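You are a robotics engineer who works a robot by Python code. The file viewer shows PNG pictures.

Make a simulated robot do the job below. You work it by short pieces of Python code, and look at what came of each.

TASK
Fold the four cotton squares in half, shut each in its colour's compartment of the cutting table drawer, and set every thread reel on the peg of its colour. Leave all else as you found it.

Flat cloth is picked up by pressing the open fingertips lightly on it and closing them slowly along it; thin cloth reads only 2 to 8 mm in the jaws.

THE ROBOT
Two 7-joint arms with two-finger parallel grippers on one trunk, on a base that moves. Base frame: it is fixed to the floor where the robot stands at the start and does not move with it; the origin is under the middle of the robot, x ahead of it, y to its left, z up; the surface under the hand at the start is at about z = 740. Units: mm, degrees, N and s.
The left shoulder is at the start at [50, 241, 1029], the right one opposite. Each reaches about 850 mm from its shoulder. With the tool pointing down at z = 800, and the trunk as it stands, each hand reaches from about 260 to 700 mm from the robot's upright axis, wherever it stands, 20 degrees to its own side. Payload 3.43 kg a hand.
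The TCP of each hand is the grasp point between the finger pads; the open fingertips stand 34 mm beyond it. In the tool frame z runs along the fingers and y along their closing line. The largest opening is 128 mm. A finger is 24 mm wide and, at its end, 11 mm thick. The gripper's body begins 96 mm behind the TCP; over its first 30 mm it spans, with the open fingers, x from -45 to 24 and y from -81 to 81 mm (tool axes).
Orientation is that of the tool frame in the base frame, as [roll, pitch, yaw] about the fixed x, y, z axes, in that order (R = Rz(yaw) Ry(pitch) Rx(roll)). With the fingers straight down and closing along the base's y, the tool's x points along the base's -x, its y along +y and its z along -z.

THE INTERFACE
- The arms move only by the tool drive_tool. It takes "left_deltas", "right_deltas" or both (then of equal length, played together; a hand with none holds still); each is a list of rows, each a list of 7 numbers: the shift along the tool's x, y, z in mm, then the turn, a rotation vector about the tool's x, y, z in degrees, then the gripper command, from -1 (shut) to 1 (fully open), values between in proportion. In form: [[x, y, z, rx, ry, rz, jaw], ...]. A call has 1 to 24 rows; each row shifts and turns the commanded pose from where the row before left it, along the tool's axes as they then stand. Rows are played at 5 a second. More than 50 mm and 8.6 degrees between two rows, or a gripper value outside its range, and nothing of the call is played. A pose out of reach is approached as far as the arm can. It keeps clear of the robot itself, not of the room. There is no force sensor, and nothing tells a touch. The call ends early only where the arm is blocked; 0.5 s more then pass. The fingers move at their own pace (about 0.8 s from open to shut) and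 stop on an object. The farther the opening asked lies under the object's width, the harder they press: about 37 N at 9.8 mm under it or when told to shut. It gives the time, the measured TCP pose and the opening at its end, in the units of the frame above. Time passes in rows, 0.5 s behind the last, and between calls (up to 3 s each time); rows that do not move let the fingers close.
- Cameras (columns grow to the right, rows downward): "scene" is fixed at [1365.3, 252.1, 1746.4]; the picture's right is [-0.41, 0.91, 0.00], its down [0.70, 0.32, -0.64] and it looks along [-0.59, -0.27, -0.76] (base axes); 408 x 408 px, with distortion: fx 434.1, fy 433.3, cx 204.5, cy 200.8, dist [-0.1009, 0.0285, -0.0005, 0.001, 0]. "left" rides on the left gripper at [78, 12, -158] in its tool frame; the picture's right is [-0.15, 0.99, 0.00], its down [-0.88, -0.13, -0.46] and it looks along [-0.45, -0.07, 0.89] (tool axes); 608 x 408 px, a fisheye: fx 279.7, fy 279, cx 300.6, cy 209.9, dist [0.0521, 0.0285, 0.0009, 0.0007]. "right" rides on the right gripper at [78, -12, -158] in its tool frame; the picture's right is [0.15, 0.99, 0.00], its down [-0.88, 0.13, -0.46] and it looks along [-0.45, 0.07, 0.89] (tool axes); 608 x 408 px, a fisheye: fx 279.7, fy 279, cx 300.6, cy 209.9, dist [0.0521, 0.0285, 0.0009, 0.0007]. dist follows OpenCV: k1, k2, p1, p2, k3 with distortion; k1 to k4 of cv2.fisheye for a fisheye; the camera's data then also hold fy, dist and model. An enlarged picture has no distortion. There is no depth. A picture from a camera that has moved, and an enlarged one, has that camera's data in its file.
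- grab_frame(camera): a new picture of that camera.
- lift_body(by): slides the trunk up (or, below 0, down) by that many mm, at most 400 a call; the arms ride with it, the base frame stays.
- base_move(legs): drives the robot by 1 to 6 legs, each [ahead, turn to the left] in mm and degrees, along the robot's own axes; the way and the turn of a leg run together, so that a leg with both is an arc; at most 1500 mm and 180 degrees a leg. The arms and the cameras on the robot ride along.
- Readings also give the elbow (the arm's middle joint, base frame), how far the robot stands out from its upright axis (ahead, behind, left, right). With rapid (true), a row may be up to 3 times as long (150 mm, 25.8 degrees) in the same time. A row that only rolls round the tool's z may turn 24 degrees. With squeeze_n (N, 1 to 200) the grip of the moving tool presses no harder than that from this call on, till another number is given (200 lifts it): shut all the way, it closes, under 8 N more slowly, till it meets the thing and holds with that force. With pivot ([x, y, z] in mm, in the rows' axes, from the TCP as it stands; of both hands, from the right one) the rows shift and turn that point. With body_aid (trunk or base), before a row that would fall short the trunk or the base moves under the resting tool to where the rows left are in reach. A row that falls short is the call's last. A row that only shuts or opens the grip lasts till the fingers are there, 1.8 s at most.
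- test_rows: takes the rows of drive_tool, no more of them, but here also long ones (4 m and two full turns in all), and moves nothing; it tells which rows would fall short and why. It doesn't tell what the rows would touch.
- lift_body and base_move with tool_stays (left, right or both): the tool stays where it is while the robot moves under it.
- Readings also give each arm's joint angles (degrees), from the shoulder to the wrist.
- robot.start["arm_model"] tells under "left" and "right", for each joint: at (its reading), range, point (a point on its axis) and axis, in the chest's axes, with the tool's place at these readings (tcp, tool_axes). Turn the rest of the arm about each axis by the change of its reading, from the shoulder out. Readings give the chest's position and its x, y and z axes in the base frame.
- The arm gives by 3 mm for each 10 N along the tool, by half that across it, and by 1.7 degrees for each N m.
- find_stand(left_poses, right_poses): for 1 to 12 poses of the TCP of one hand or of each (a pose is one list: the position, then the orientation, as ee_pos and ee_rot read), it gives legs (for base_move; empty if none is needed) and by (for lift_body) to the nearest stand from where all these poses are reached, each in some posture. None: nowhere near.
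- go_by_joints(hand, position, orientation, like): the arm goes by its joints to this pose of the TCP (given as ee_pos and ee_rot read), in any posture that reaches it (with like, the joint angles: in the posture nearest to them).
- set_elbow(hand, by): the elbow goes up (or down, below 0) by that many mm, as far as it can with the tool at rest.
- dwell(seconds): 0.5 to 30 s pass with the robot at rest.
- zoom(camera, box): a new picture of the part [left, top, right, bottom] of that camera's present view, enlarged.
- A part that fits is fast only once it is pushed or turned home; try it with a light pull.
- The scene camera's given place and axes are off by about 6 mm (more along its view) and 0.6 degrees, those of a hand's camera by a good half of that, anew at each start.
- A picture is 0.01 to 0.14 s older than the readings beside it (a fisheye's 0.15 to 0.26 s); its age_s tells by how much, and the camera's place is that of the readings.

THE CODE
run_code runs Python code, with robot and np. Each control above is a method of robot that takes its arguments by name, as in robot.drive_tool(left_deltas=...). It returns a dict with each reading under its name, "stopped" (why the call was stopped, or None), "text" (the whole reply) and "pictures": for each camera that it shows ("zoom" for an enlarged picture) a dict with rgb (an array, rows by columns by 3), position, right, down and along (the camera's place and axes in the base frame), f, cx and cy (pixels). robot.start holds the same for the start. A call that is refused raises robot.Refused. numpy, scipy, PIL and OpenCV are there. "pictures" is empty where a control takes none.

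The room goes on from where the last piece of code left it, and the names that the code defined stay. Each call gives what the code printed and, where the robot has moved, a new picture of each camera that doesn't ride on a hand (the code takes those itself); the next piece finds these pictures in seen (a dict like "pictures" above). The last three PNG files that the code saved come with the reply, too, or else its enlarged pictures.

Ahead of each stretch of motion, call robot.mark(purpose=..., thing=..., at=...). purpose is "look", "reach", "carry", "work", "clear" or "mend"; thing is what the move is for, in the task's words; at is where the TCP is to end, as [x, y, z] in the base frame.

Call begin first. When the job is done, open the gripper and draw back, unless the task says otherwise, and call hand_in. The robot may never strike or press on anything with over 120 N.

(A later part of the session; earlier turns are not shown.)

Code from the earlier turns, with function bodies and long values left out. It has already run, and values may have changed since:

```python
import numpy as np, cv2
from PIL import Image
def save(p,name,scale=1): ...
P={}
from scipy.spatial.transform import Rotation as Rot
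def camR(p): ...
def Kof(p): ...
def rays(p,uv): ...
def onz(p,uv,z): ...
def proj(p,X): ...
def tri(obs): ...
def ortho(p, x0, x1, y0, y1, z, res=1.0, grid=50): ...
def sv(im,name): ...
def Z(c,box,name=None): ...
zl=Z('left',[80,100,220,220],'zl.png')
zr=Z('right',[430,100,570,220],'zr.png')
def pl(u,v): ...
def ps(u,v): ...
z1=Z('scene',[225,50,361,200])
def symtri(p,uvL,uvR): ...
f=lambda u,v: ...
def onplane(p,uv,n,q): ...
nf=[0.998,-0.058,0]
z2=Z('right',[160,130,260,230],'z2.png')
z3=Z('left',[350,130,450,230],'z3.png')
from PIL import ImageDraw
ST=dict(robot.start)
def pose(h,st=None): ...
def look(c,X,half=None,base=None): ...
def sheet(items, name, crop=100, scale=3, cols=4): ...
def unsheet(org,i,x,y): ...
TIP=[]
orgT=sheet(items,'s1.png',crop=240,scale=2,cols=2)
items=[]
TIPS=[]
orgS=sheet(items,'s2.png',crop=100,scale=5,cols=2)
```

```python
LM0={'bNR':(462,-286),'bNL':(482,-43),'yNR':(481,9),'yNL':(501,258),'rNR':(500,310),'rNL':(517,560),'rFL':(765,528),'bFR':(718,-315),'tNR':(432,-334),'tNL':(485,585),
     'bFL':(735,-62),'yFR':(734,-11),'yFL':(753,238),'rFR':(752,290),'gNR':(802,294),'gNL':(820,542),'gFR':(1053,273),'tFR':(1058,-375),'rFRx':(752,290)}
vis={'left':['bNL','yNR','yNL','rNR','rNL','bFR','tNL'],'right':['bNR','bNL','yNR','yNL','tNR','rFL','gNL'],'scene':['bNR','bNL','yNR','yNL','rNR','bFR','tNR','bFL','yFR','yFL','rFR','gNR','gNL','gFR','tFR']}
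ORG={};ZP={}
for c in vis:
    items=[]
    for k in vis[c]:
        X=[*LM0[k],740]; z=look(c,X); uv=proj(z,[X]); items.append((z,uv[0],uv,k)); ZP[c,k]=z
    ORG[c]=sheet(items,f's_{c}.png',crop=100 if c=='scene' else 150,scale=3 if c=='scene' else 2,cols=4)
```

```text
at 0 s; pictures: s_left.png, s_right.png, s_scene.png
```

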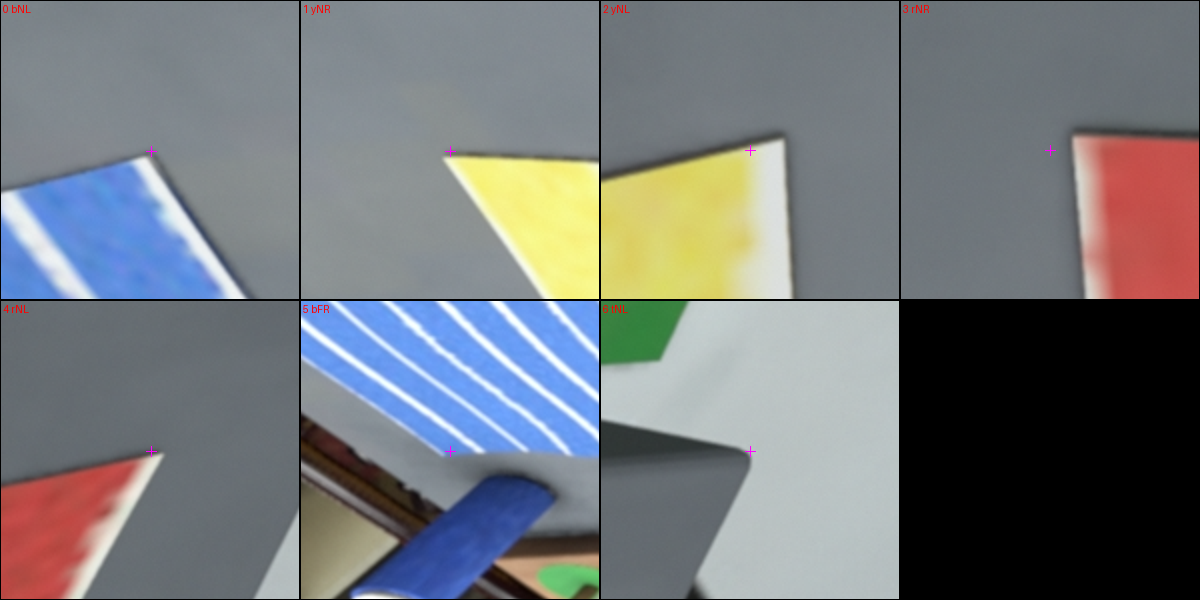

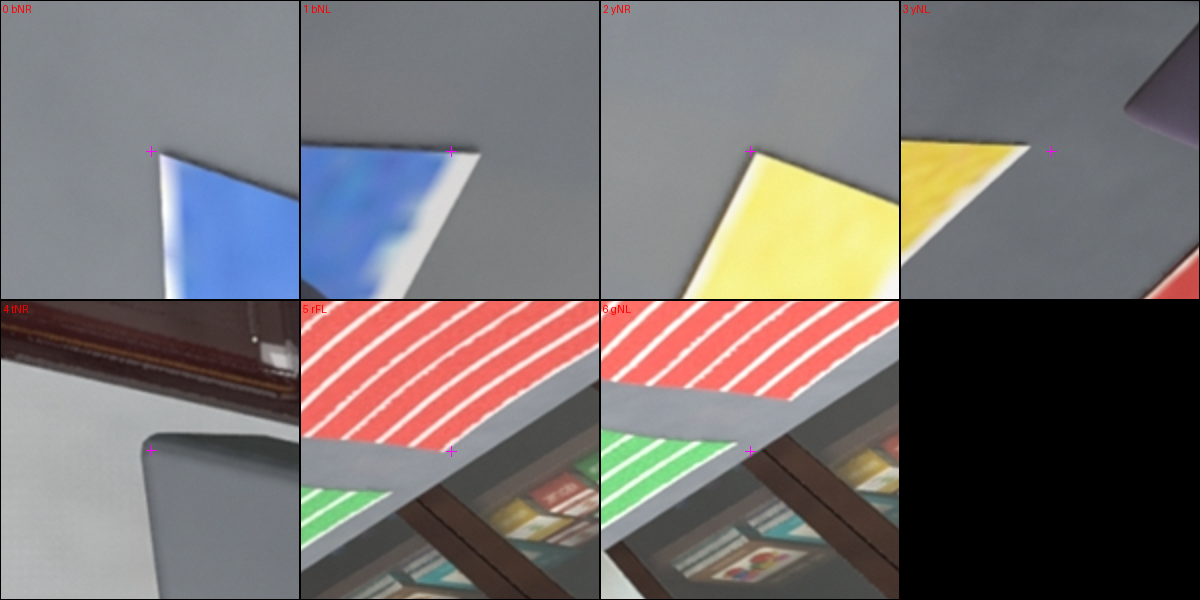

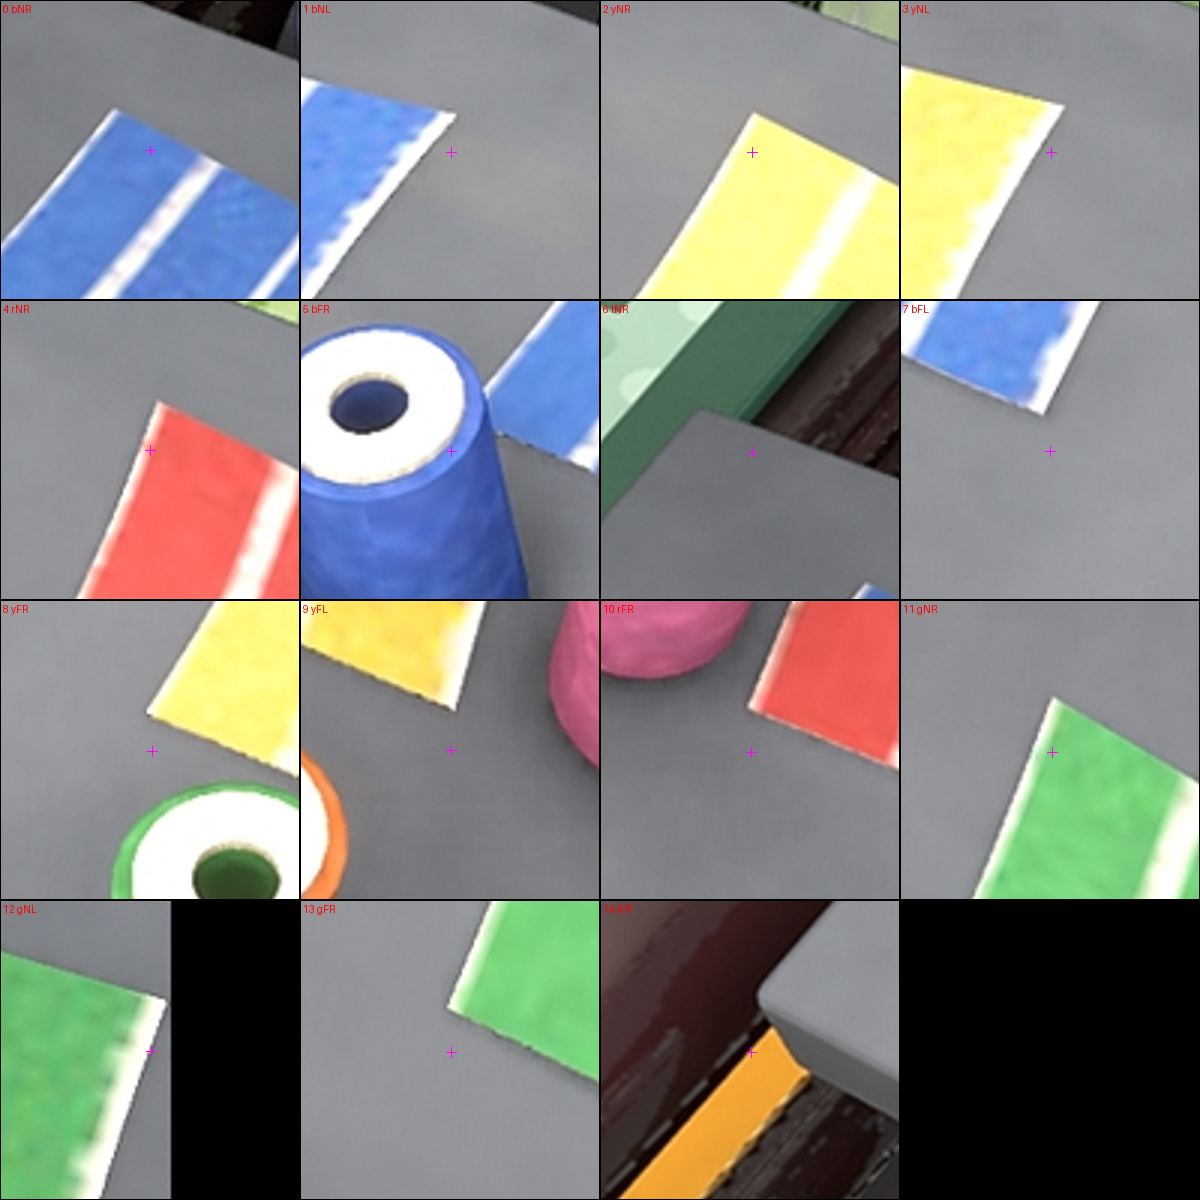

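```python
from scipy.optimize import least_squares
OBS=[]  # (cam, pic(nominal), uv, landmark or fixed xyz, sigma_mm)
def addobs(c,p,uv,L,s=0.5):
    R=camR(p); d=rays(p,[uv])[0]@R
    OBS.append((c,np.array(p['position'],float),R,d,L,s))
tp={0:[(118,96),(219,405)],1:[(688,67),(693,392)],2:[(229,573),(230,897)],3:[(740,577),(647,880)]}
for i,(h,sy,z,cs) in enumerate(TIP):
    p,R=pose(h)
    for sx,xy in zip((1,-1),tp[i]): addobs(h,z,unsheet(orgT,i,*xy),p+R@[sx*11.6,sy*64,34],0.4)
ts={0:[(-1,(226,256))],1:[(-1,(645,220))],2:[(-1,(173,772)),(1,(272,632))],3:[(-1,(610,742))]}
for i,(h,sy,z,cs) in enumerate(TIPS):
    p,R=pose(h)
    for sx,xy in ts[i]: addobs('scene',z,unsheet(orgS,i,*xy),p+R@[sx*11.6,sy*64,34],0.7)
ob={'left':{'bNL':(149,155),'yNR':(443,156),'yNL':(783,137),'rNR':(1073,135),'rNL':(164,453),'bFR':(443,455)},
'right':{'bNR':(160,152),'bNL':(481,153),'yNR':(756,152),'yNL':(1031,145),'rFL':(443,452),'gNL':(739,443)},
'scene':{'bNR':(114,108),'bNL':(457,115),'yNR':(753,113),'yNL':(1065,105),'rNR':(158,401),'bFL':(1044,414),'yFR':(146,711),'yFL':(455,709),'rFR':(748,706),'gNR':(1053,697),'gNL':(166,1000),'gFR':(447,1007)}}
for c in ob:
    for k,xy in ob[c].items(): addobs(c,ZP[c,k],unsheet(ORG[c],vis[c].index(k),*xy),k,0.6)
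LM={k:np.array([*v,740.]) for k,v in LM0.items()}
ONT=set(LM0)   # landmarks on the table plane
CAL={c:np.zeros(6) for c in ('scene','left','right')}
ZT=740.
def BA(verbose=True):
    global ZT
    ks=sorted({o[4] for o in OBS if isinstance(o[4],str)}); cs=list(CAL)
    x0=np.r_[np.concatenate([CAL[c] for c in cs]),ZT,np.concatenate([LM[k] for k in ks])]
    ki={k:19+3*i for i,k in enumerate(ks)}
    def res(x):
        r=[]
        Rc={c:Rot.from_rotvec(np.radians(x[6*i+3:6*i+6])).as_matrix() for i,c in enumerate(cs)}
        for c,o,R,d,L,s in OBS:
            i=cs.index(c); o2=o+R@x[6*i:6*i+3]; d2=R@Rc[c]@d
            X=x[ki[L]:ki[L]+3] if isinstance(L,str) else L
            r.append(np.cross(d2,X-o2)/s)
        for i,c in enumerate(cs):
            r.append(x[6*i:6*i+6]/(np.array([4,4,8,.4,.4,.4]) if c=='scene' else np.array([2.2,2.2,3,.25,.25,.25])))
        r.append([(x[ki[k]+2]-x[18])/0.3 for k in ks if k in ONT]); r.append([(x[18]-740)/5])
        return np.concatenate(r)
    s=least_squares(res,x0,loss='soft_l1',f_scale=2); x=s.x
    cov=np.linalg.pinv(s.jac.T@s.jac)
    for i,c in enumerate(cs): CAL[c]=x[6*i:6*i+6]
    ZT=x[18]
    for k in ks: LM[k]=x[ki[k]:ki[k]+3]
    if verbose:
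        for c in cs: print(c,np.round(CAL[c],2).tolist())
        print('ZT',ZT,'+-',cov[18,18]**.5)
        e=np.linalg.norm(s.fun[:3*len(OBS)].reshape(-1,3),axis=1)*[o[5] for o in OBS]
        print('res mm rms',np.sqrt((e**2).mean()),'max',e.max(),[ (OBS[i][0],OBS[i][4] if isinstance(OBS[i][4],str) else 'fix',round(e[i],1)) for i in np.argsort(-e)[:4]])
    return ks
def cor(c,p):
    q=dict(p);R=camR(p);q['position']=np.array(p['position'])+R@CAL[c][:3];R2=R@Rot.from_rotvec(np.radians(CAL[c][3:])).as_matrix()
    q['right'],q['down'],q['along']=R2.T;return q
for k in BA(): print(k,LM[k])
print(P['left']['right'].tolist())
```

```text
scene [0.4, -1.08, 5.95, -0.34, 0.23, 0.5]
left [4.03, -0.25, 4.22, 0.03, -0.21, 0.38]
right [0.15, 0.04, -2.54, 0.15, 0.3, 0.15]
ZT 739.0634741267475 +- 0.49782417424491643
res mm rms 0.45028190990910405 max 1.5543754630984923 [('scene', 'fix', np.float64(1.6)), ('scene', 'fix', np.float64(1.2)), ('scene', 'fix', np.float64(0.8)), ('scene', 'fix', np.float64(0.6))]
bFL [732.6 -59.4 739.1]
bFR [ 713.5 -312.1  739.1]
bNL [480.8 -36.4 739. ]
bNR [ 460.4 -285.2  739.1]
gFR [1051.8  272.1  739.1]
gNL [820.  544.7 739.1]
gNR [799.7 295.3 739.1]
rFL [772.7 541.1 739.1]
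rFR [751.4 291.5 739.1]
rNL [519.8 561.2 739.1]
rNR [499.5 314.9 739.1]
yFL [752.4 240.8 739.1]
yFR [731.7  -8.7 739.1]
yNL [500.3 264.1 739.1]
yNR [480.2  14.3 739. ]
[0.1446, 0.9895, -0.0007]
at 0 s; pictures: none, as the robot has not moved
```

```python
from scipy.spatial.transform import Slerp
from scipy.interpolate import PchipInterpolator, CubicSpline
AM=robot.start['arm_model']
def rv(v): return Rot.from_rotvec(np.radians(v)).as_matrix()
def Rz(a): return rv([0,0,a])
def FK(h,q,pts=False):
    m=AM[h];R=np.eye(3);t=np.zeros(3);J=[];AX=[]
    for i in range(7):
        a=np.array(m['axis'][i]);a=a/np.linalg.norm(a);p=np.array(m['point'][i])
        J.append(R@p+t);AX.append(R@a)
        Ri=rv(a*(q[i]-m['at'][i])); t=R@(p-Ri@p)+t; R=R@Ri
    T=R@np.array(m['tcp'])+t; RR=R@np.array(m['tool_axes']).T
    return (T,RR,np.array(J),np.array(AX)) if pts else (T,RR)
def IK(h,p,R,base,q0=None,zc=1028,iters=80,marg=4):
    Rb=Rz(base[2]);pl_=Rb.T@(np.array(p)-[base[0],base[1],zc]);Rl=Rb.T@R
    rg=np.array(AM[h]['range']);lo=rg[:,0]+marg;hi=rg[:,1]-marg;lo[3]=14
    def res(q):
        T,RR=FK(h,q);return np.r_[T-pl_,Rot.from_matrix(RR@Rl.T).as_rotvec()*250,(q-q0)*0.003]
    q0=np.clip(np.array(q0 if q0 is not None else [85,35,-85,70,-90,90,0],float),lo+.1,hi-.1)
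    s=least_squares(res,q0,bounds=(lo,hi),max_nfev=iters)
    return s.x,np.linalg.norm(s.fun[:6])
TH=-3.3
U=np.array([np.cos(np.radians(TH)),np.sin(np.radians(TH)),0]);V=np.array([-U[1],U[0],0]);W=np.array([0,0,1.])
def RB(yaw,tilt=0,roll=0):
    # fingers down, camera on the side 'yaw' points to, fingers leaned by tilt toward that side; roll leans them to the left
    return Rz(yaw)@rv([roll,0,0])@rv([0,-tilt,0])@np.diag([1.,-1,-1])
def eul(R): return Rot.from_matrix(R).as_euler('xyz',degrees=True).tolist()
# handle, corrected
ha=tri([(cor('left',zl),(186,306)),(cor('right',zr),(143,274))]);hb=tri([(cor('left',zl),(484,284)),(cor('right',zr),(346,319))]);print(ha,hb)
HB=(ha[0]+hb[0])/2; print(HB, onz(cor('left',zl),[(208,386),(510,359)],HB[2]))
e=onz(cor('left',zl),[(0,453),(608,404)],738); e2=onz(cor('right',zr),[(0,308),(608,444)],738)
print(e,e2,onz(cor('left',ZP['left','tNL']),[unsheet(ORG['left'],6,751,460)],738),onz(cor('right',ZP['right','tNR']),[unsheet(ORG['right'],4,141,443)],738),onz(cor('scene',ZP['scene','tNR']),[unsheet(ORG['scene'],6,700,408)],738),onz(cor('scene',ZP['scene','tFR']),[unsheet(ORG['scene'],14,756,996)],738))
def RH(t): return Rz(TH)@rv([0,-t,0])@RB(-90)
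for base in [(-290,140,-26),(-260,130,-26)]:
  for t in (35,45):
    for d in (0,150,300):
        R=RH(t);p=HB-U*d-R[:,2]*18
        q,e=IK('left',p,R,base);print(base,t,d,q,round(e,1))
```

```text
(array([436.2,  76.1, 657.9]), array([0.6, 0.6])) (array([443.1, 181. , 658.9]), array([0.7, 0.7]))
[439.7 128.6 658.4] [[463.8  69.8 658.4]
 [470.7 180.6 658.4]]
[[454.9  71.  738. ]
 [466.4 239.4 738. ]] [[448.5 -25.9 738. ]
 [465.1 232.7 738. ]] [[489.8 586.3 738. ]] [[ 429.6 -335.8  738. ]] [[ 429.4 -337.   738. ]] [[1047.5 -376.6  738. ]]
(-290, 140, -26) 35 0 [  77.4   38.6 -100.    76.7 -132.6   58.5  -11. ] 0.0
(-290, 140, -26) 35 150 [  73.5   46.8 -101.   111.3 -145.7   76.9   10.8] 0.0
(-290, 140, -26) 35 300 [  68.9   40.8 -108.2  133.7 -153.9   98.2   32.1] 0.0
(-290, 140, -26) 45 0 [  81.6   38.2 -112.9   82.8 -146.5   56.3    8.5] 0.0
(-290, 140, -26) 45 150 [  77.5   43.6 -113.2  114.1 -158.    79.7   24.3] 0.0
(-290, 140, -26) 45 300 [  75.9   31.  -124.6  133.1 -160.   103.9   47.3] 0.0
(-260, 130, -26) 35 0 [  77.3   42.6 -100.9   86.  -135.8   61.5   -5.7] 0.0
(-260, 130, -26) 35 150 [  72.6   48.5 -102.2  117.6 -148.    80.3   14.6] 0.0
(-260, 130, -26) 35 300 [  67.2   39.1 -110.8  137.8 -156.   103.    36.7] 0.0
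(-260, 130, -26) 45 0 [  79.4   42.2 -110.1   91.2 -150.6   61.4   10.5] 0.0
(-260, 130, -26) 45 150 [  77.4   44.3 -115.6  119.8 -160.    83.8   28. ] 0.0
(-260, 130, -26) 45 300 [  74.7   27.4 -127.5  136.5 -160.   109.2   53.1] 0.0
at 0 s; pictures: none, as the robot has not moved
```

```python
TH=-3.74
U=np.array([np.cos(np.radians(TH)),np.sin(np.radians(TH)),0]);V=np.array([-U[1],U[0],0])
O=np.array([459.7,125.0,0])   # middle of the table's front edge
def T(u,v,z): return O+U*u+V*v+W*z
def toT(p): 
    p=np.array(p,float)-O; return np.stack([p@U,p@V,p@W],-1)
JAW={'left':128.,'right':128.}
CMD={h:pose(h) for h in ('left','right')}
def upd(r,show=True):
    for k,v in r.items():
        if k not in('pictures','text'): ST[k]=v
    if show:
        print('t',ST['time_s'],'stopped',r.get('stopped'),'base',ST['robot x, y, heading'],'chest',ST['chest position'])
        for h in('left','right'): print(' ',h,ST[h+'_ee_pos'],'T',toT(ST[h+'_ee_pos']),ST[h+'_ee_rot'],'w',ST[h+'_gripper_width'],'q',np.round(ST[h+'_joint angles']).tolist())
def sync():
    for h in('left','right'): CMD[h]=pose(h)
def samples(keys,smooth=1.5):
    # keys: list of dict(left=(p,R,jaw) , right=..., v=mm/s, w=deg/s, t=min seconds); returns per-hand list of poses at 5 Hz
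    hs=[h for h in('left','right') if any(h in k for k in keys)]
    K={h:[(CMD[h][0],CMD[h][1],JAW[h])] for h in hs}; ts=[0.]
    for k in keys:
        d=k.get('t',0.05)
        for h in hs:
            p0,R0,j0=K[h][-1]; p,R,j=k.get(h,(None,None,None))
            p=p0 if p is None else np.array(p,float);R=R0 if R is None else R;j=j0 if j is None else j
            K[h].append((p,R,j))
            d=max(d,np.linalg.norm(p-p0)/k.get('v',200),np.degrees(Rot.from_matrix(R0.T@R).magnitude())/k.get('w',40))
        ts.append(ts[-1]+d)
    ts=np.array(ts); sw=smooth*0.2; n=max(1,int(np.ceil((ts[-1]+sw)/0.2-1e-6))); ts*= (n*0.2-sw)/ts[-1] if n*0.2>sw else 1
    out={}
    for h in hs:
        Ps=np.array([k[0] for k in K[h]]);Js=np.array([k[2] for k in K[h]]);sl=Slerp(ts,Rot.from_matrix([k[1] for k in K[h]]));L=[]
        for i in range(1,n+1):
            tt=np.clip(i*0.2-np.linspace(0,sw,9),0,ts[-1])
            L.append((np.array([np.interp(tt,ts,Ps[:,a]).mean() for a in range(3)]),sl(tt).mean().as_matrix(),np.interp(tt,ts,Js).mean()))
        L[-1]=K[h][-1]; out[h]=L
    return out
def torows(h,L):
    p0,R0=CMD[h];rows=[]
    for p,R,j in L:
        rows.append([*(R0.T@(p-p0)),*np.degrees(Rot.from_matrix(R0.T@R).as_rotvec()),float(np.clip(j/64-1,-1,1))]);p0,R0=p,R
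    return [[float(x) for x in r] for r in rows]
def go(keys,smooth=1.5,test=False,show=True,**kw):
    S=samples(keys,smooth);hs=list(S);n=len(S[hs[0]])
    if test:
        idx=np.unique(np.round(np.linspace(0,n-1,min(n,24))).astype(int))
        r=robot.test_rows(**{h+'_deltas':torows(h,[S[h][i] for i in idx]) for h in hs}); print(n,'rows;',r['text'][:900]); return r
    nc=(n+23)//24; cuts=np.round(np.linspace(0,n,nc+1)).astype(int)
    for a,b in zip(cuts[:-1],cuts[1:]):
        r=robot.drive_tool(**{h+'_deltas':torows(h,S[h][a:b]) for h in hs},**kw)
        upd(r,False)
        for h in hs: CMD[h]=S[h][b-1][:2];JAW[h]=S[h][b-1][2]
        if r['stopped']:
            print('STOPPED',r['text'][:600]);sync();break
    upd(r,show)
    if show: print('  rows',n,'err',{h:(np.array(ST[h+'_ee_pos'])-CMD[h][0]) for h in hs})
    return r
def base(legs,**kw):
    r=robot.base_move(legs=legs,**kw);upd(r);sync();return r
def grab(c):
    r=robot.grab_frame(camera=c);upd(r,False);P[c]=r['pictures'][c];return cor(c,P[c])
def mark(purpose,thing,at): robot.mark(purpose=purpose,thing=thing,at=[float(round(x,1)) for x in at])
def RH(t): return Rz(TH)@rv([0,-t,0])@RB(-90)
mark('reach','cutting table drawer',HB)
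r=base([[-130,-30],[-250,0]]); print(r['text'])
```

```text
t 3.5 stopped None base [-338.1, 158.4, -30.0] chest [-337.3, 156.9, 1029.1]
  left [222.4, 184.9, 800.6] T [-240.7   44.3  800.6] [179.9, 0.0, 150.1] w 128.1 q [89.0, 57.0, -87.0, 99.0, -90.0, 92.0, -138.0]
  right [9.7, -215.2, 833.5] T [-426.9 -368.8  833.5] [-180.0, 0.0, 150.0] w 128.2 q [83.0, 32.0, -72.0, 94.0, -96.0, 104.0, -120.0]
time_s: 3.5
left_ee_pos: [222.4, 184.9, 800.6]
left_ee_rot: [179.9, 0.0, 150.1]
left_gripper_width: 128.1
left_joint angles: [89.1, 57.0, -87.4, 99.3, -90.2, 91.9, -137.7]
left_elbow: [110.4, 464.0, 1025.9]
right_ee_pos: [9.7, -215.2, 833.5]
right_ee_rot: [-180.0, 0.0, 150.0]
right_gripper_width: 128.2
right_joint angles: [82.6, 32.4, -72.4, 93.5, -95.6, 104.0, -120.5]
right_elbow: [-253.2, -342.7, 1002.1]
trunk travel left (down, up): [-200.0, 201.0]
robot x, y, heading: [-338.1, 158.4, -30.0]
stands out: [532.0, 280.0, 554.0, 460.0]
chest position: [-337.3, 156.9, 1029.1]
chest axes: [[0.8664, -0.4993, 0.0001], [0.4993, 0.8664, 0.0], [-0.0001, 0.0001, 1.0]]
at 3 s; pictures: scene
```

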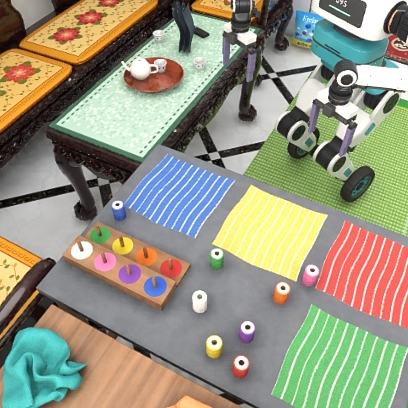

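```python
pL=grab('left');pR=grab('right');pS=grab('scene');save(pL,'left.png',2)
z1=Z('scene',[272,20,408,210]);save(z1,'z1.png',2.2)
save(pR,'right.png',1.5)
```

```text
at 3 s; pictures: left.png, z1.png, right.png
```

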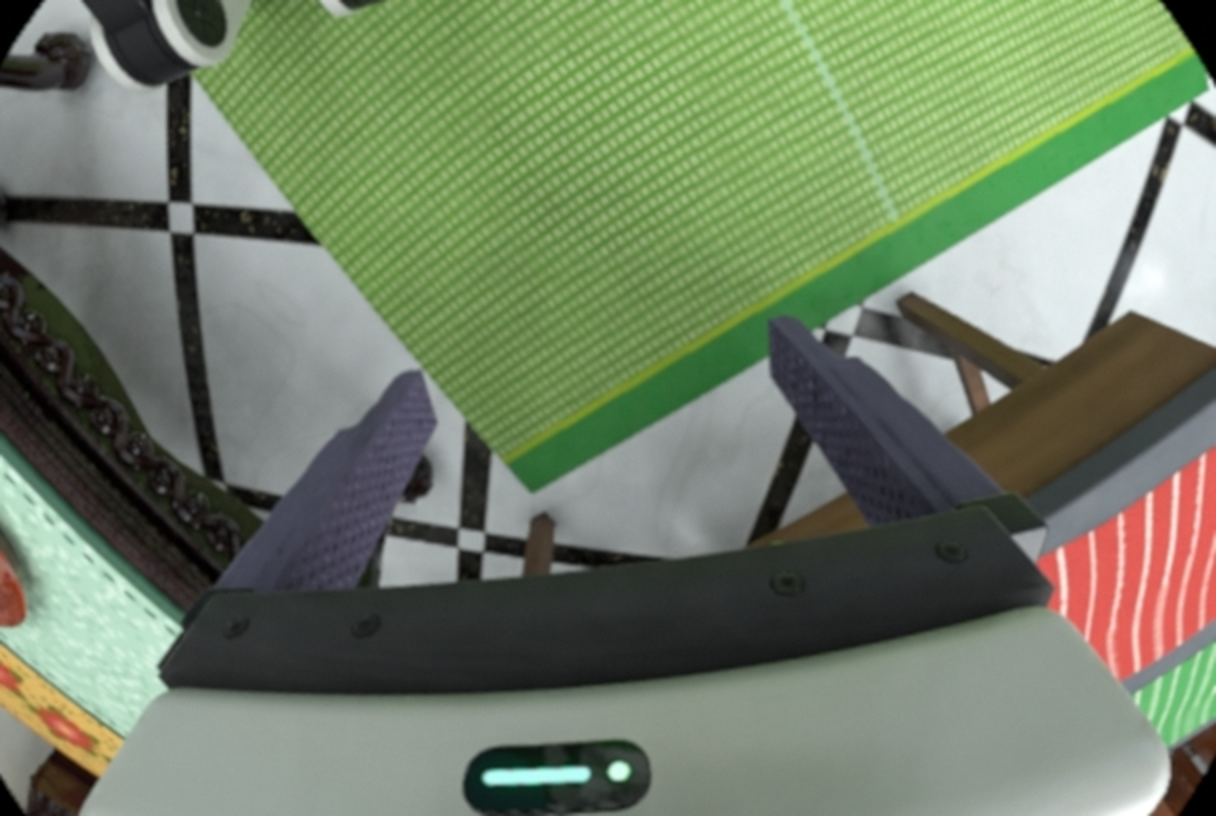

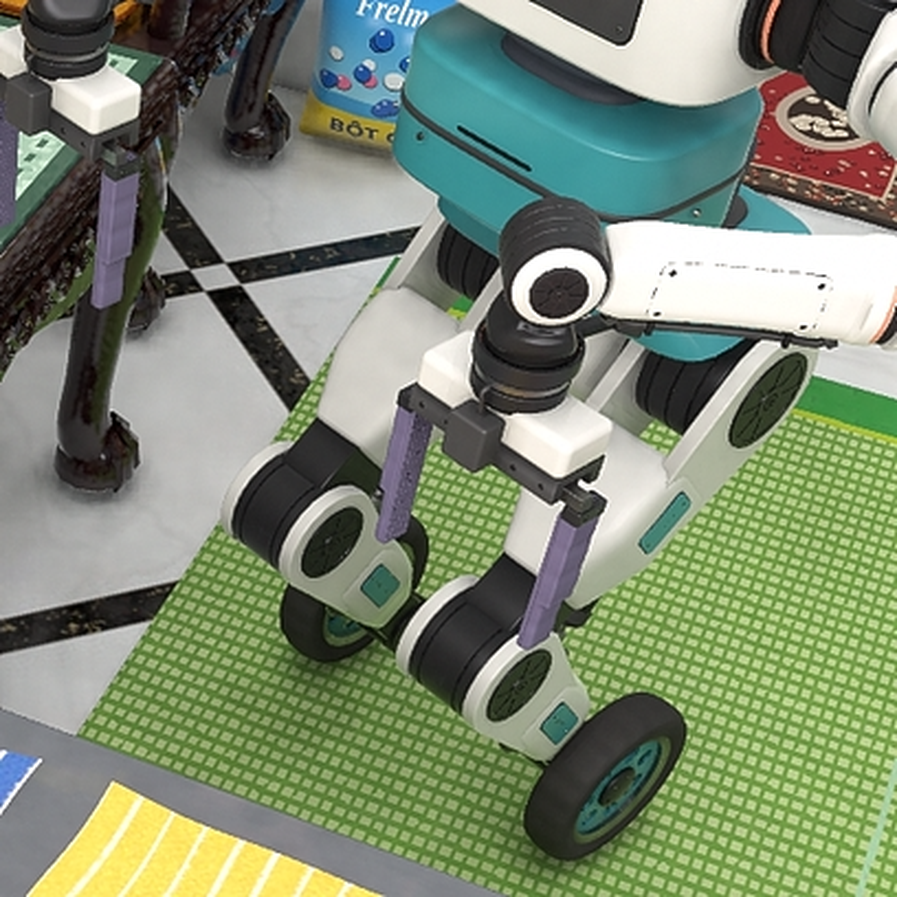

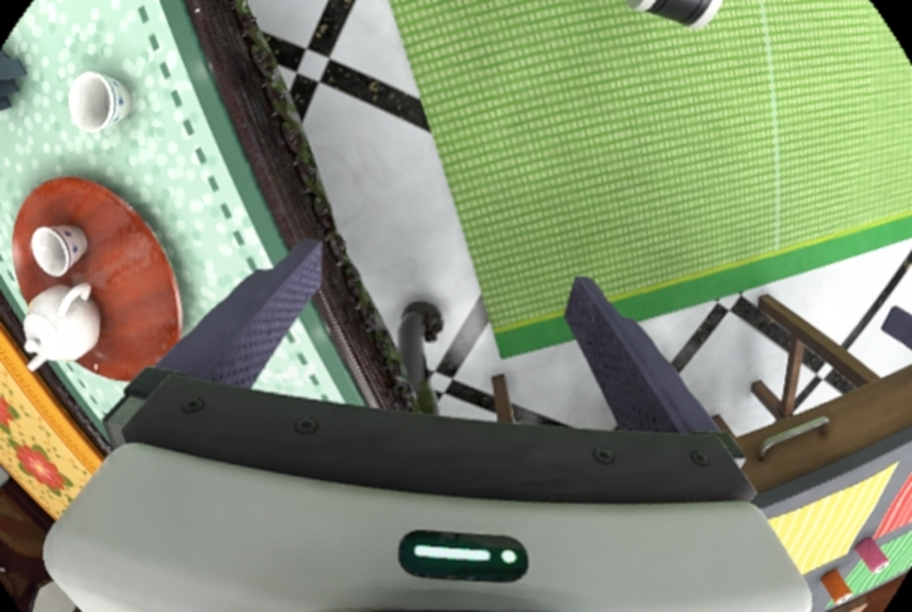

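```python
def torob(p,b):
    Rb=Rz(b[2]);q=dict(p);q['position']=Rb.T@(np.array(p['position'])-[b[0],b[1],0])
    for k in('right','down','along'): q[k]=Rb.T@np.array(p[k])
    return q
zA=torob(cor('scene',Z('scene',[225,50,361,200])),(0.8,0.7,0));zB=torob(cor('scene',z1),(-337.3,156.9,-29.96))
print('pelvis screw',tri([(zA,f(257,271)),(zB,f(420,135))]),symtri(zA,f(511,338),f(257,271)))
print('chest screw',tri([(zA,f(587,91)),(zB,f(618,28))]))
print('slot',tri([(zA,f(320,251)),(zB,f(459,128))]),tri([(zA,f(459,285)),(zB,f(529,169))]))
print('thigh end',tri([(zA,f(548,773)),(zB,f(565,606))]),tri([(zA,f(462,745)),(zB,f(505,553))]),tri([(zA,f(113,637)),(zB,f(318,417))]))
print('thigh top',tri([(zA,f(165,430)),(zB,f(398,288))]))
for nm,uv,y in [('knee hub',(520,683),168),('hip hub',(768,398),185),('wheel hub',(622,787),235),('pelvis screw side',(693,212),140)]:
    print(nm,onplane(zB,[f(*uv)],[0,1,0],[0,y,0]))
R=RH(38);pg=HB-R[:,2]*18
keys=[dict(left=(pg-R[:,2]*70,R,36)),dict(left=(pg,R,36),v=80),dict(left=(pg-U*320,R,36))]
go(keys,test=True);
```

```text
pelvis screw (array([137.1, -77.2, 827.4]), array([0.3, 0.3])) [136.6  77.5 826.2]
chest screw (array([145.6,  90.2, 996. ]), array([0.6, 0.6]))
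slot (array([132.1, -42.3, 848.4]), array([0.3, 0.3])) (array([140.8,  42.8, 854.9]), array([0.2, 0.2]))
thigh end (array([ 56.4, 157.1, 408.2]), array([1.8, 1.8])) (array([ 95.5,  98.4, 453.3]), array([0.5, 0.5])) (array([  93.1, -163.7,  452.6]), array([0.1, 0.1]))
thigh top (array([   3.6, -166.6,  573.2]), array([2., 2.]))
knee hub [[110.8 168.  340.6]]
hip hub [[-119.5  185.   594.4]]
wheel hub [[-44.7 235.  142.8]]
pelvis screw side [[ 40.8 140.  826.9]]
29 rows; every row is in reach
at 3 s; pictures: scene, 059_zoom.png
```

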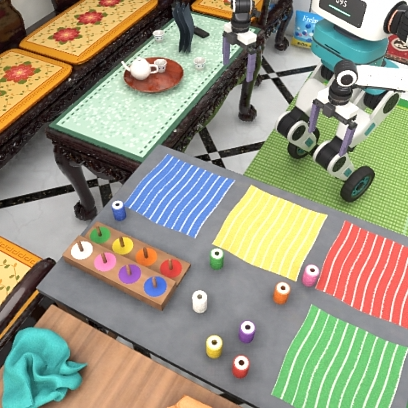

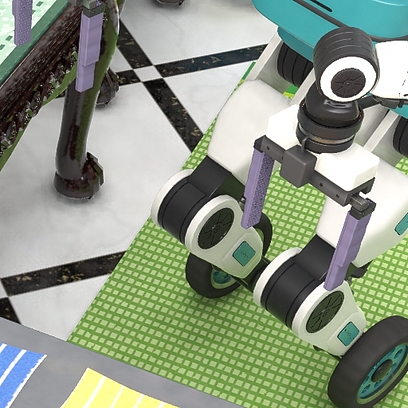

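```python
R=RH(58);pg=HB-R[:,2]*21
keys=[dict(left=(pg-R[:,2]*55,R,30))]
go(keys+[dict(left=(pg,R,30)),dict(left=(HB-U*320-RH(40)[:,2]*21,RH(40),30))],test=True)
mark('reach','cutting table drawer handle',pg)
go(keys)
pL=grab('left');save(pL,'left.png',2)
zz=look('left',HB,60);save(zz,'z1.png')
```

```text
27 rows; every row is in reach
t 8.1 stopped None base [-338.6, 158.8, -30.0] chest [-337.8, 157.2, 1029.0]
  left [375.7, 133.4, 698.6] T [-84.4   2.9 698.6] [-122.1, -0.1, -93.7] w 29.7 q [84.0, 42.0, -121.0, 93.0, -164.0, 66.0, 27.0]
  right [9.2, -214.8, 833.4] T [-427.4 -368.5  833.4] [-180.0, 0.0, 150.0] w 128.2 q [83.0, 32.0, -72.0, 94.0, -96.0, 104.0, -120.0]
  rows 18 err {'left': array([ 0.3,  0.6, -0.1])}
at 8 s; pictures: scene, left.png, z1.png
```

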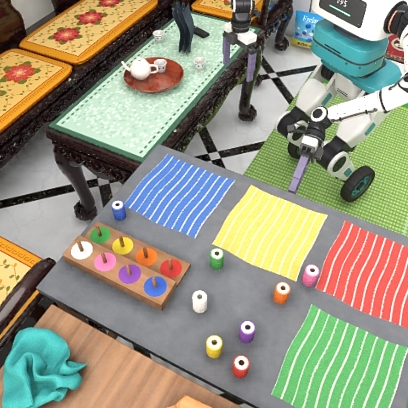

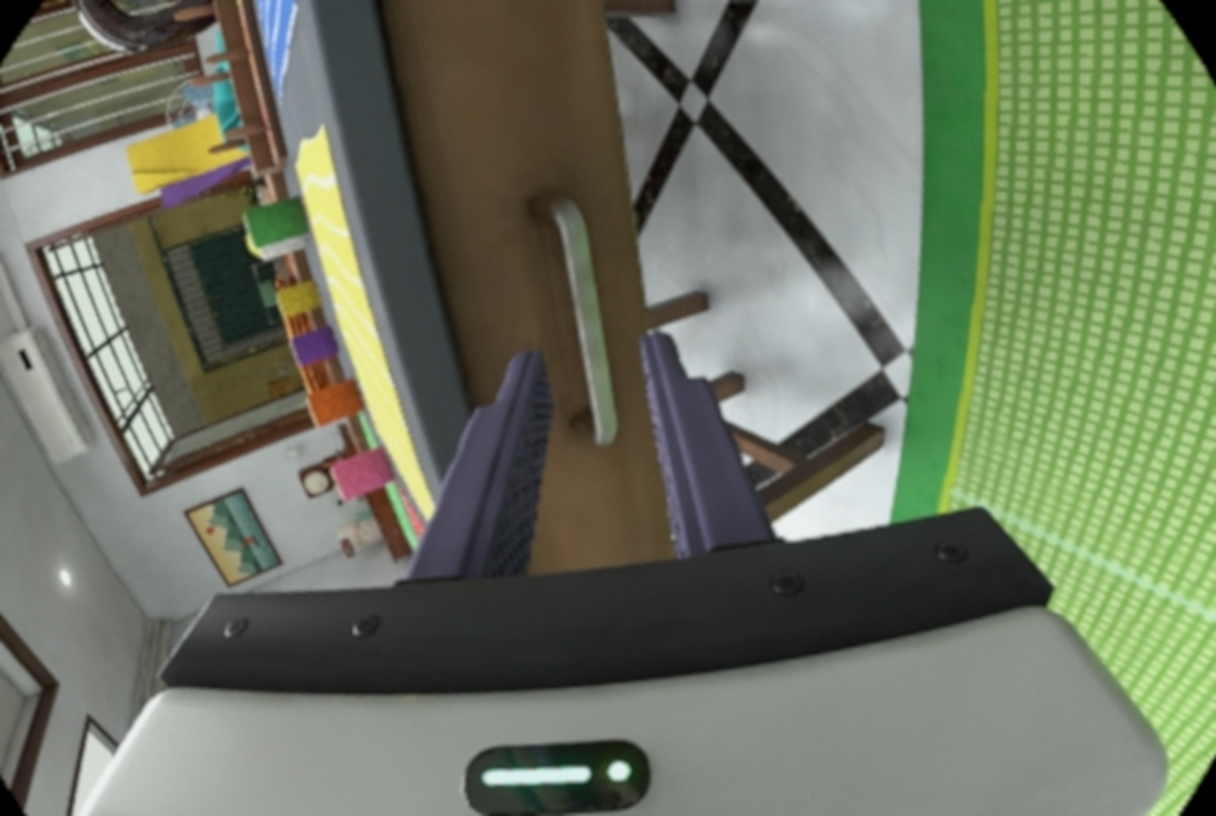

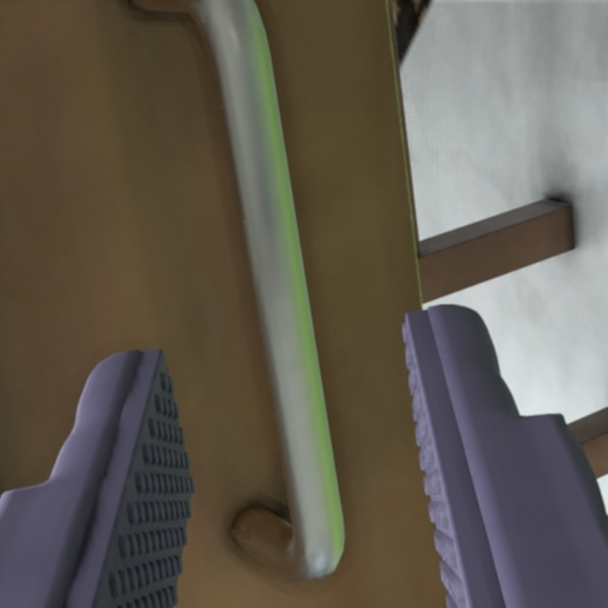

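```python
print(proj(cor('left',zz),[HB,HB+V*45,HB-V*20]))
go([dict(left=(pg,R,30),v=90)],show=False)
r=robot.drive_tool(left_deltas=[[0,0,0,0,0,0,-1]],squeeze_n=30);upd(r);JAW['left']=0
def hpose(d,t): return (HB-U*d-RH(t)[:,2]*21,RH(t),0)
mark('work','cutting table drawer',hpose(240,45)[0])
go([dict(left=hpose(30,58),v=80),dict(left=hpose(240,45),v=130)])
pL=grab('left');save(pL,'left.png',2);pR=grab('right');save(pR,'right.png',2)
z1=Z('scene',[190,80,408,260]);save(z1,'z1.png',2.2)
```

```text
[[283.9 314. ]
 [321.3 535.5]
 [265.1 203.1]]
t 10.7 stopped None base [-338.6, 158.8, -30.0] chest [-337.0, 157.7, 1028.3]
  left [423.5, 129.7, 670.7] T [-36.4   2.3 670.7] [-121.8, -0.3, -93.6] w 9.9 q [80.0, 37.0, -120.0, 77.0, -164.0, 56.0, 26.0]
  right [8.5, -215.7, 833.6] T [-428.  -369.4  833.6] [-180.0, 0.0, 150.0] w 128.2 q [83.0, 32.0, -72.0, 94.0, -96.0, 104.0, -120.0]
t 13.5 stopped None base [-338.6, 158.8, -30.0] chest [-335.9, 157.9, 1029.7]
  left [192.3, 145.6, 674.6] T [-268.2    3.1  674.6] [-134.0, -0.4, -93.4] w 9.9 q [83.0, 42.0, -124.0, 122.0, -158.0, 86.0, 37.0]
  right [9.0, -215.8, 833.2] T [-427.5 -369.5  833.2] [-180.0, 0.0, 150.0] w 128.2 q [82.0, 32.0, -72.0, 94.0, -96.0, 104.0, -120.0]
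  rows 12 err {'left': array([6.9, 0.4, 1.3])}
at 13 s; pictures: scene, left.png, right.png, z1.png
```

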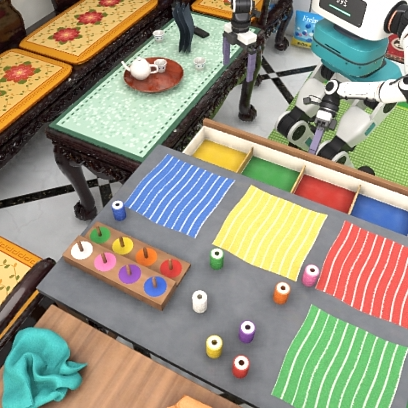

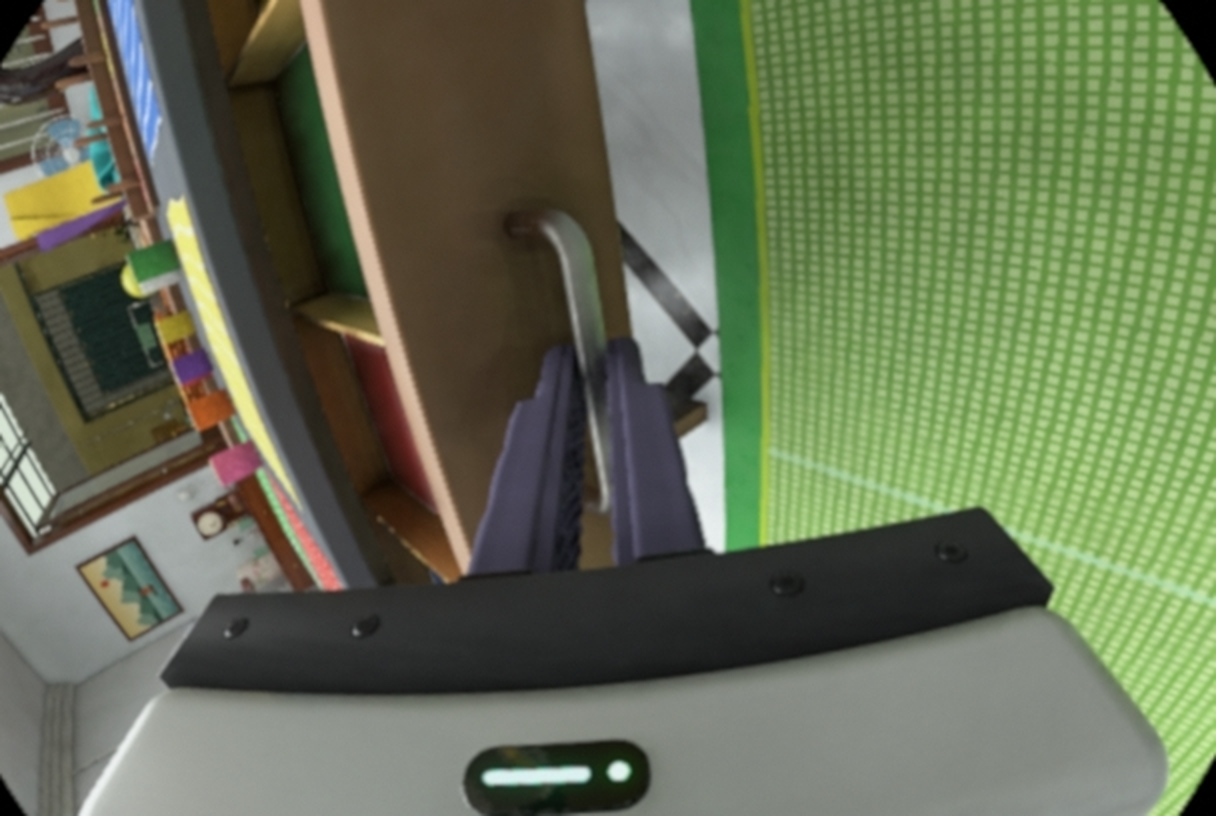

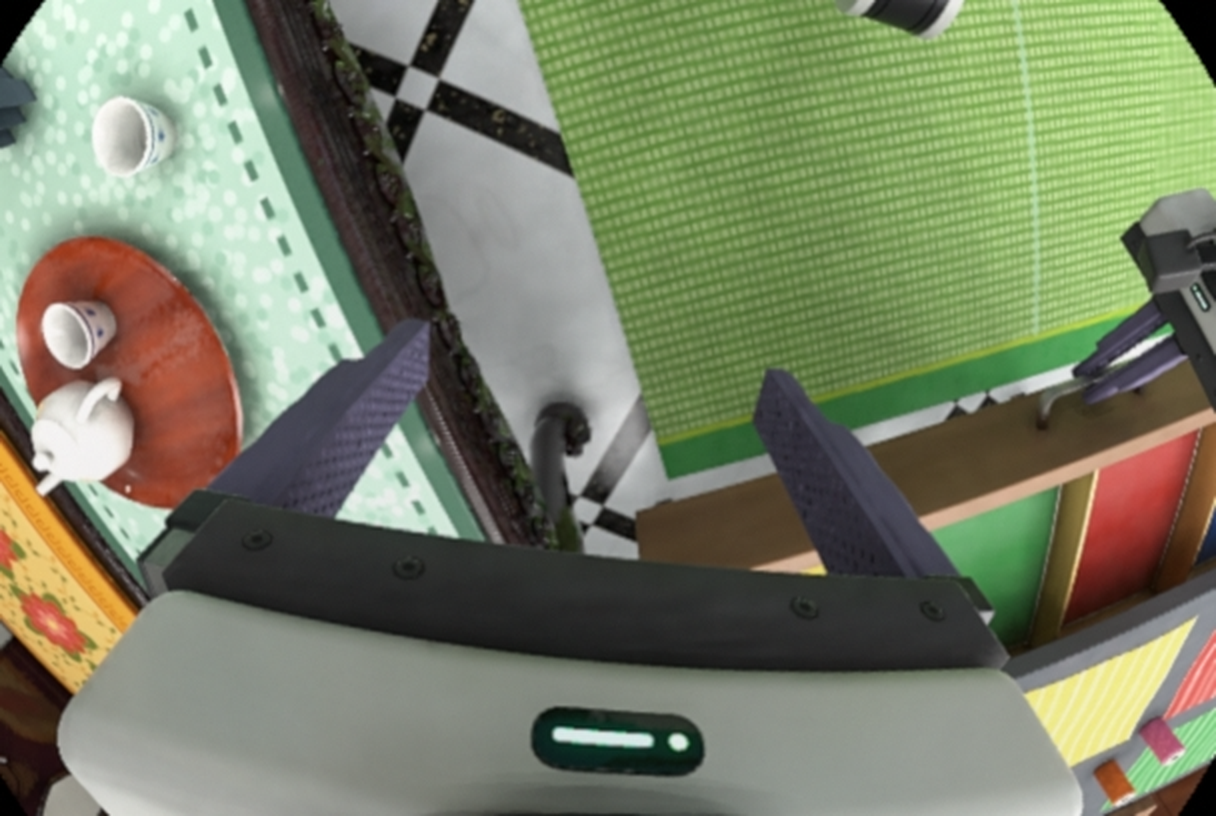

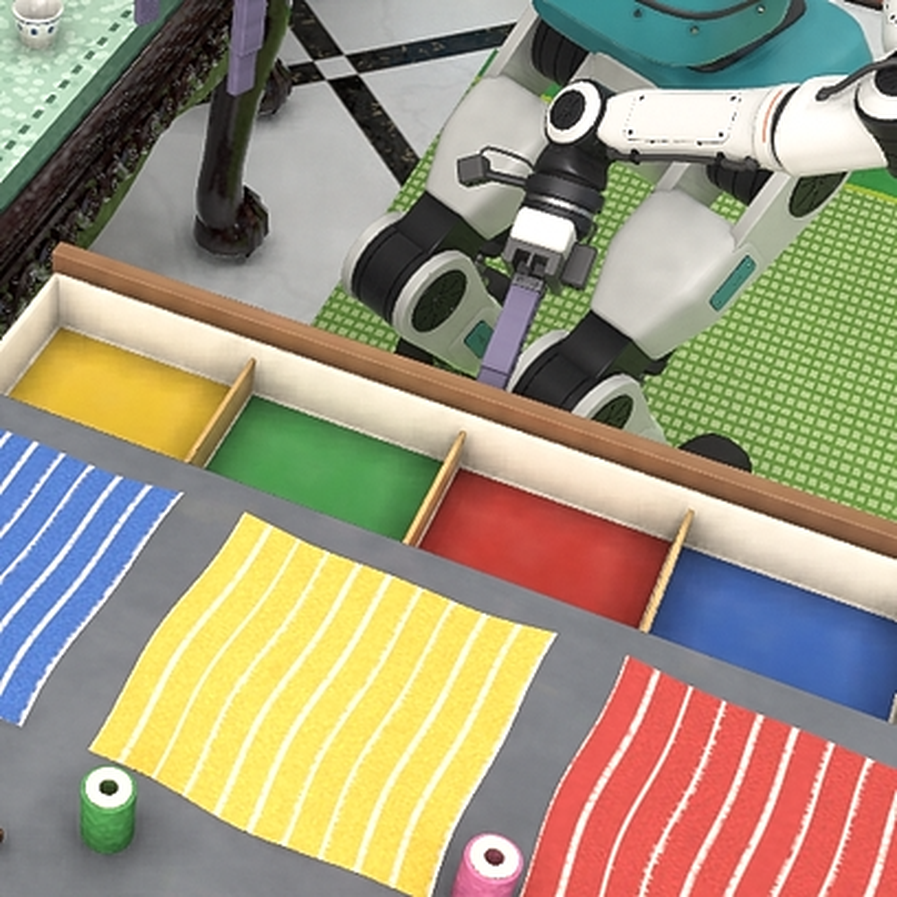

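```python
zs=cor('scene',z1)
za=Z('left',[90,10,270,290],'za.png'); zb=Z('right',[480,180,608,340],'zb.png'); zc=Z('scene',[268,155,336,223]);save(zc,'zc.png',2)
```

```text
at 13 s; pictures: za.png, zb.png, zc.png
```

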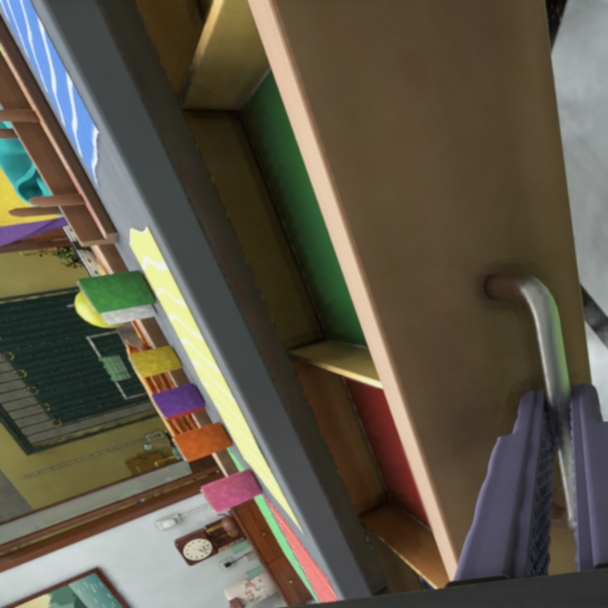

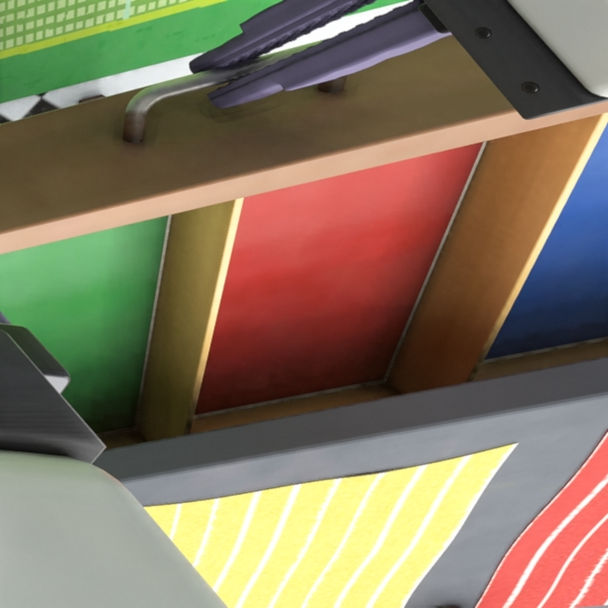

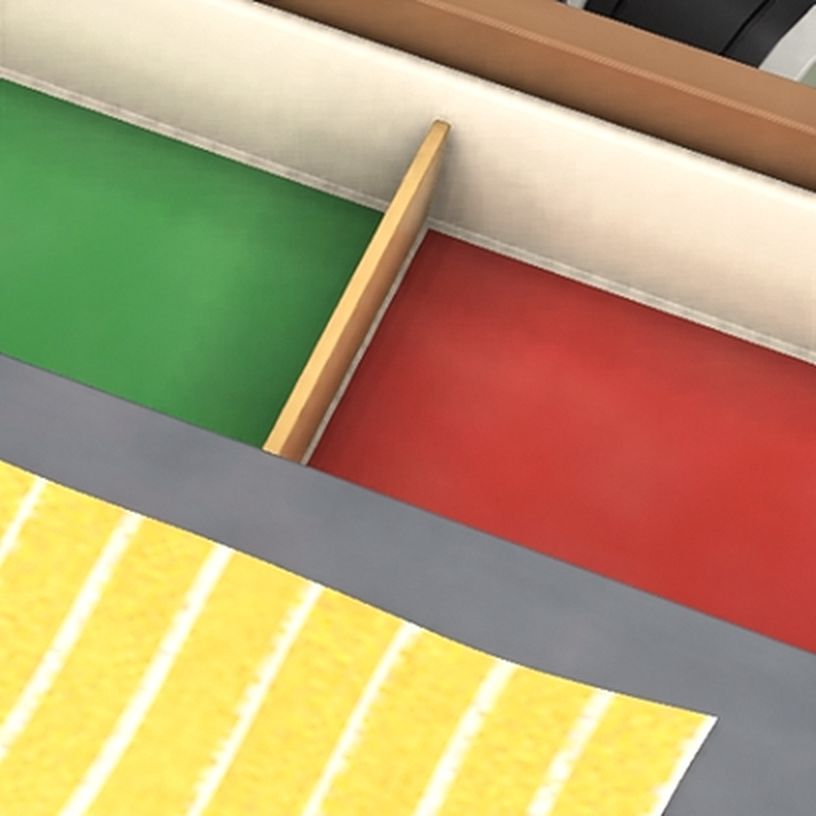

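```python
A,B,C=cor('left',za),cor('right',zb),cor('scene',zc)
def tT(obs):
    X,e=tri(obs);return toT(X),e
print('red back-left floor corner',tT([(A,(387,501)),(B,(387,382))]))
print('green back-left floor corner',tT([(A,(326,340)),(B,(137,429))]))
def onT(p,uv,axis,val):
    n=[U,V,W][axis];return toT(onplane(p,uv,n,O+n*val))
print('handle foot',onT(B,[(134,138)],2,658.4),onT(A,[(495,286)],2,658.4))
h=lambda u,v:(u/2,v/2)
print('mid divider front top, v=0',onT(C,[h(441,122)],1,0),onT(B,[(238,200),(193,420)],1,0),onT(A,[(290,351),(380,388)],1,0))
for zf in (636,640,644):
    print(zf,'red front right floor',onT(C,[h(428,230),h(384,212)],2,zf),onT(zs,[f(62,327),f(253,395),f(463,470),f(681,547),f(895,617)],2,zf))
print('divider tops',onT(zs,[f(251,361),f(463,433),f(691,513),f(186,462),f(404,543),f(640,630)],2,690))
print('box top',onT(zs,[f(57,277),f(0,343),f(896,557)],2,702))
print('front top',onT(zs,[f(62,243),f(54,249),f(896,523)],2,720))
```

```text
red back-left floor corner (array([110.7, 190.2, 640.7]), array([1.1, 1.1]))
green back-left floor corner (array([113.5,  -2.2, 638.1]), array([0.9, 0.9]))
handle foot [[-221.5  -52.1  658.4]] [[-227.6  -54.   658.4]]
mid divider front top, v=0 [[-206.8   -0.   668.1]] [[-168.     0.   676.4]
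 [  45.6   -0.   679.5]] [[ 124.2    0.   669.8]
 [-114.     0.   678.3]]
636 red front right floor [[-195.     6.   636. ]
 [-196.    -8.1  636. ]] [[-196.2 -385.3  636. ]
 [-195.4 -189.7  636. ]
 [-194.2    9.8  636. ]
 [-194.   201.1  636. ]
 [-199.8  374.3  636. ]]
640 red front right floor [[-191.1    6.6  640. ]
 [-192.1   -7.4  640. ]] [[-192.3 -383.2  640. ]
 [-191.4 -188.3  640. ]
 [-190.3   10.4  640. ]
 [-190.1  201.1  640. ]
 [-195.9  373.6  640. ]]
644 red front right floor [[-187.2    7.3  644. ]
 [-188.2   -6.7  644. ]] [[-188.4 -381.1  644. ]
 [-187.5 -187.   644. ]
 [-186.4   11.1  644. ]
 [-186.2  201.   644. ]
 [-191.9  372.9  644. ]]
divider tops [[-180.6 -190.   690. ]
 [-182.1    4.1  690. ]
 [-180.9  198.   690. ]
 [ -43.6 -189.   690. ]
 [ -43.1    3.1  690. ]
 [ -43.3  194.4  690. ]]
box top [[-188.8 -386.4  702. ]
 [ -87.9 -389.9  702. ]
 [-196.8  352.1  702. ]]
front top [[-213.8 -394.3  720. ]
 [-203.  -396.9  720. ]
 [-214.   342.5  720. ]]
at 13 s; pictures: none, as the robot has not moved
```

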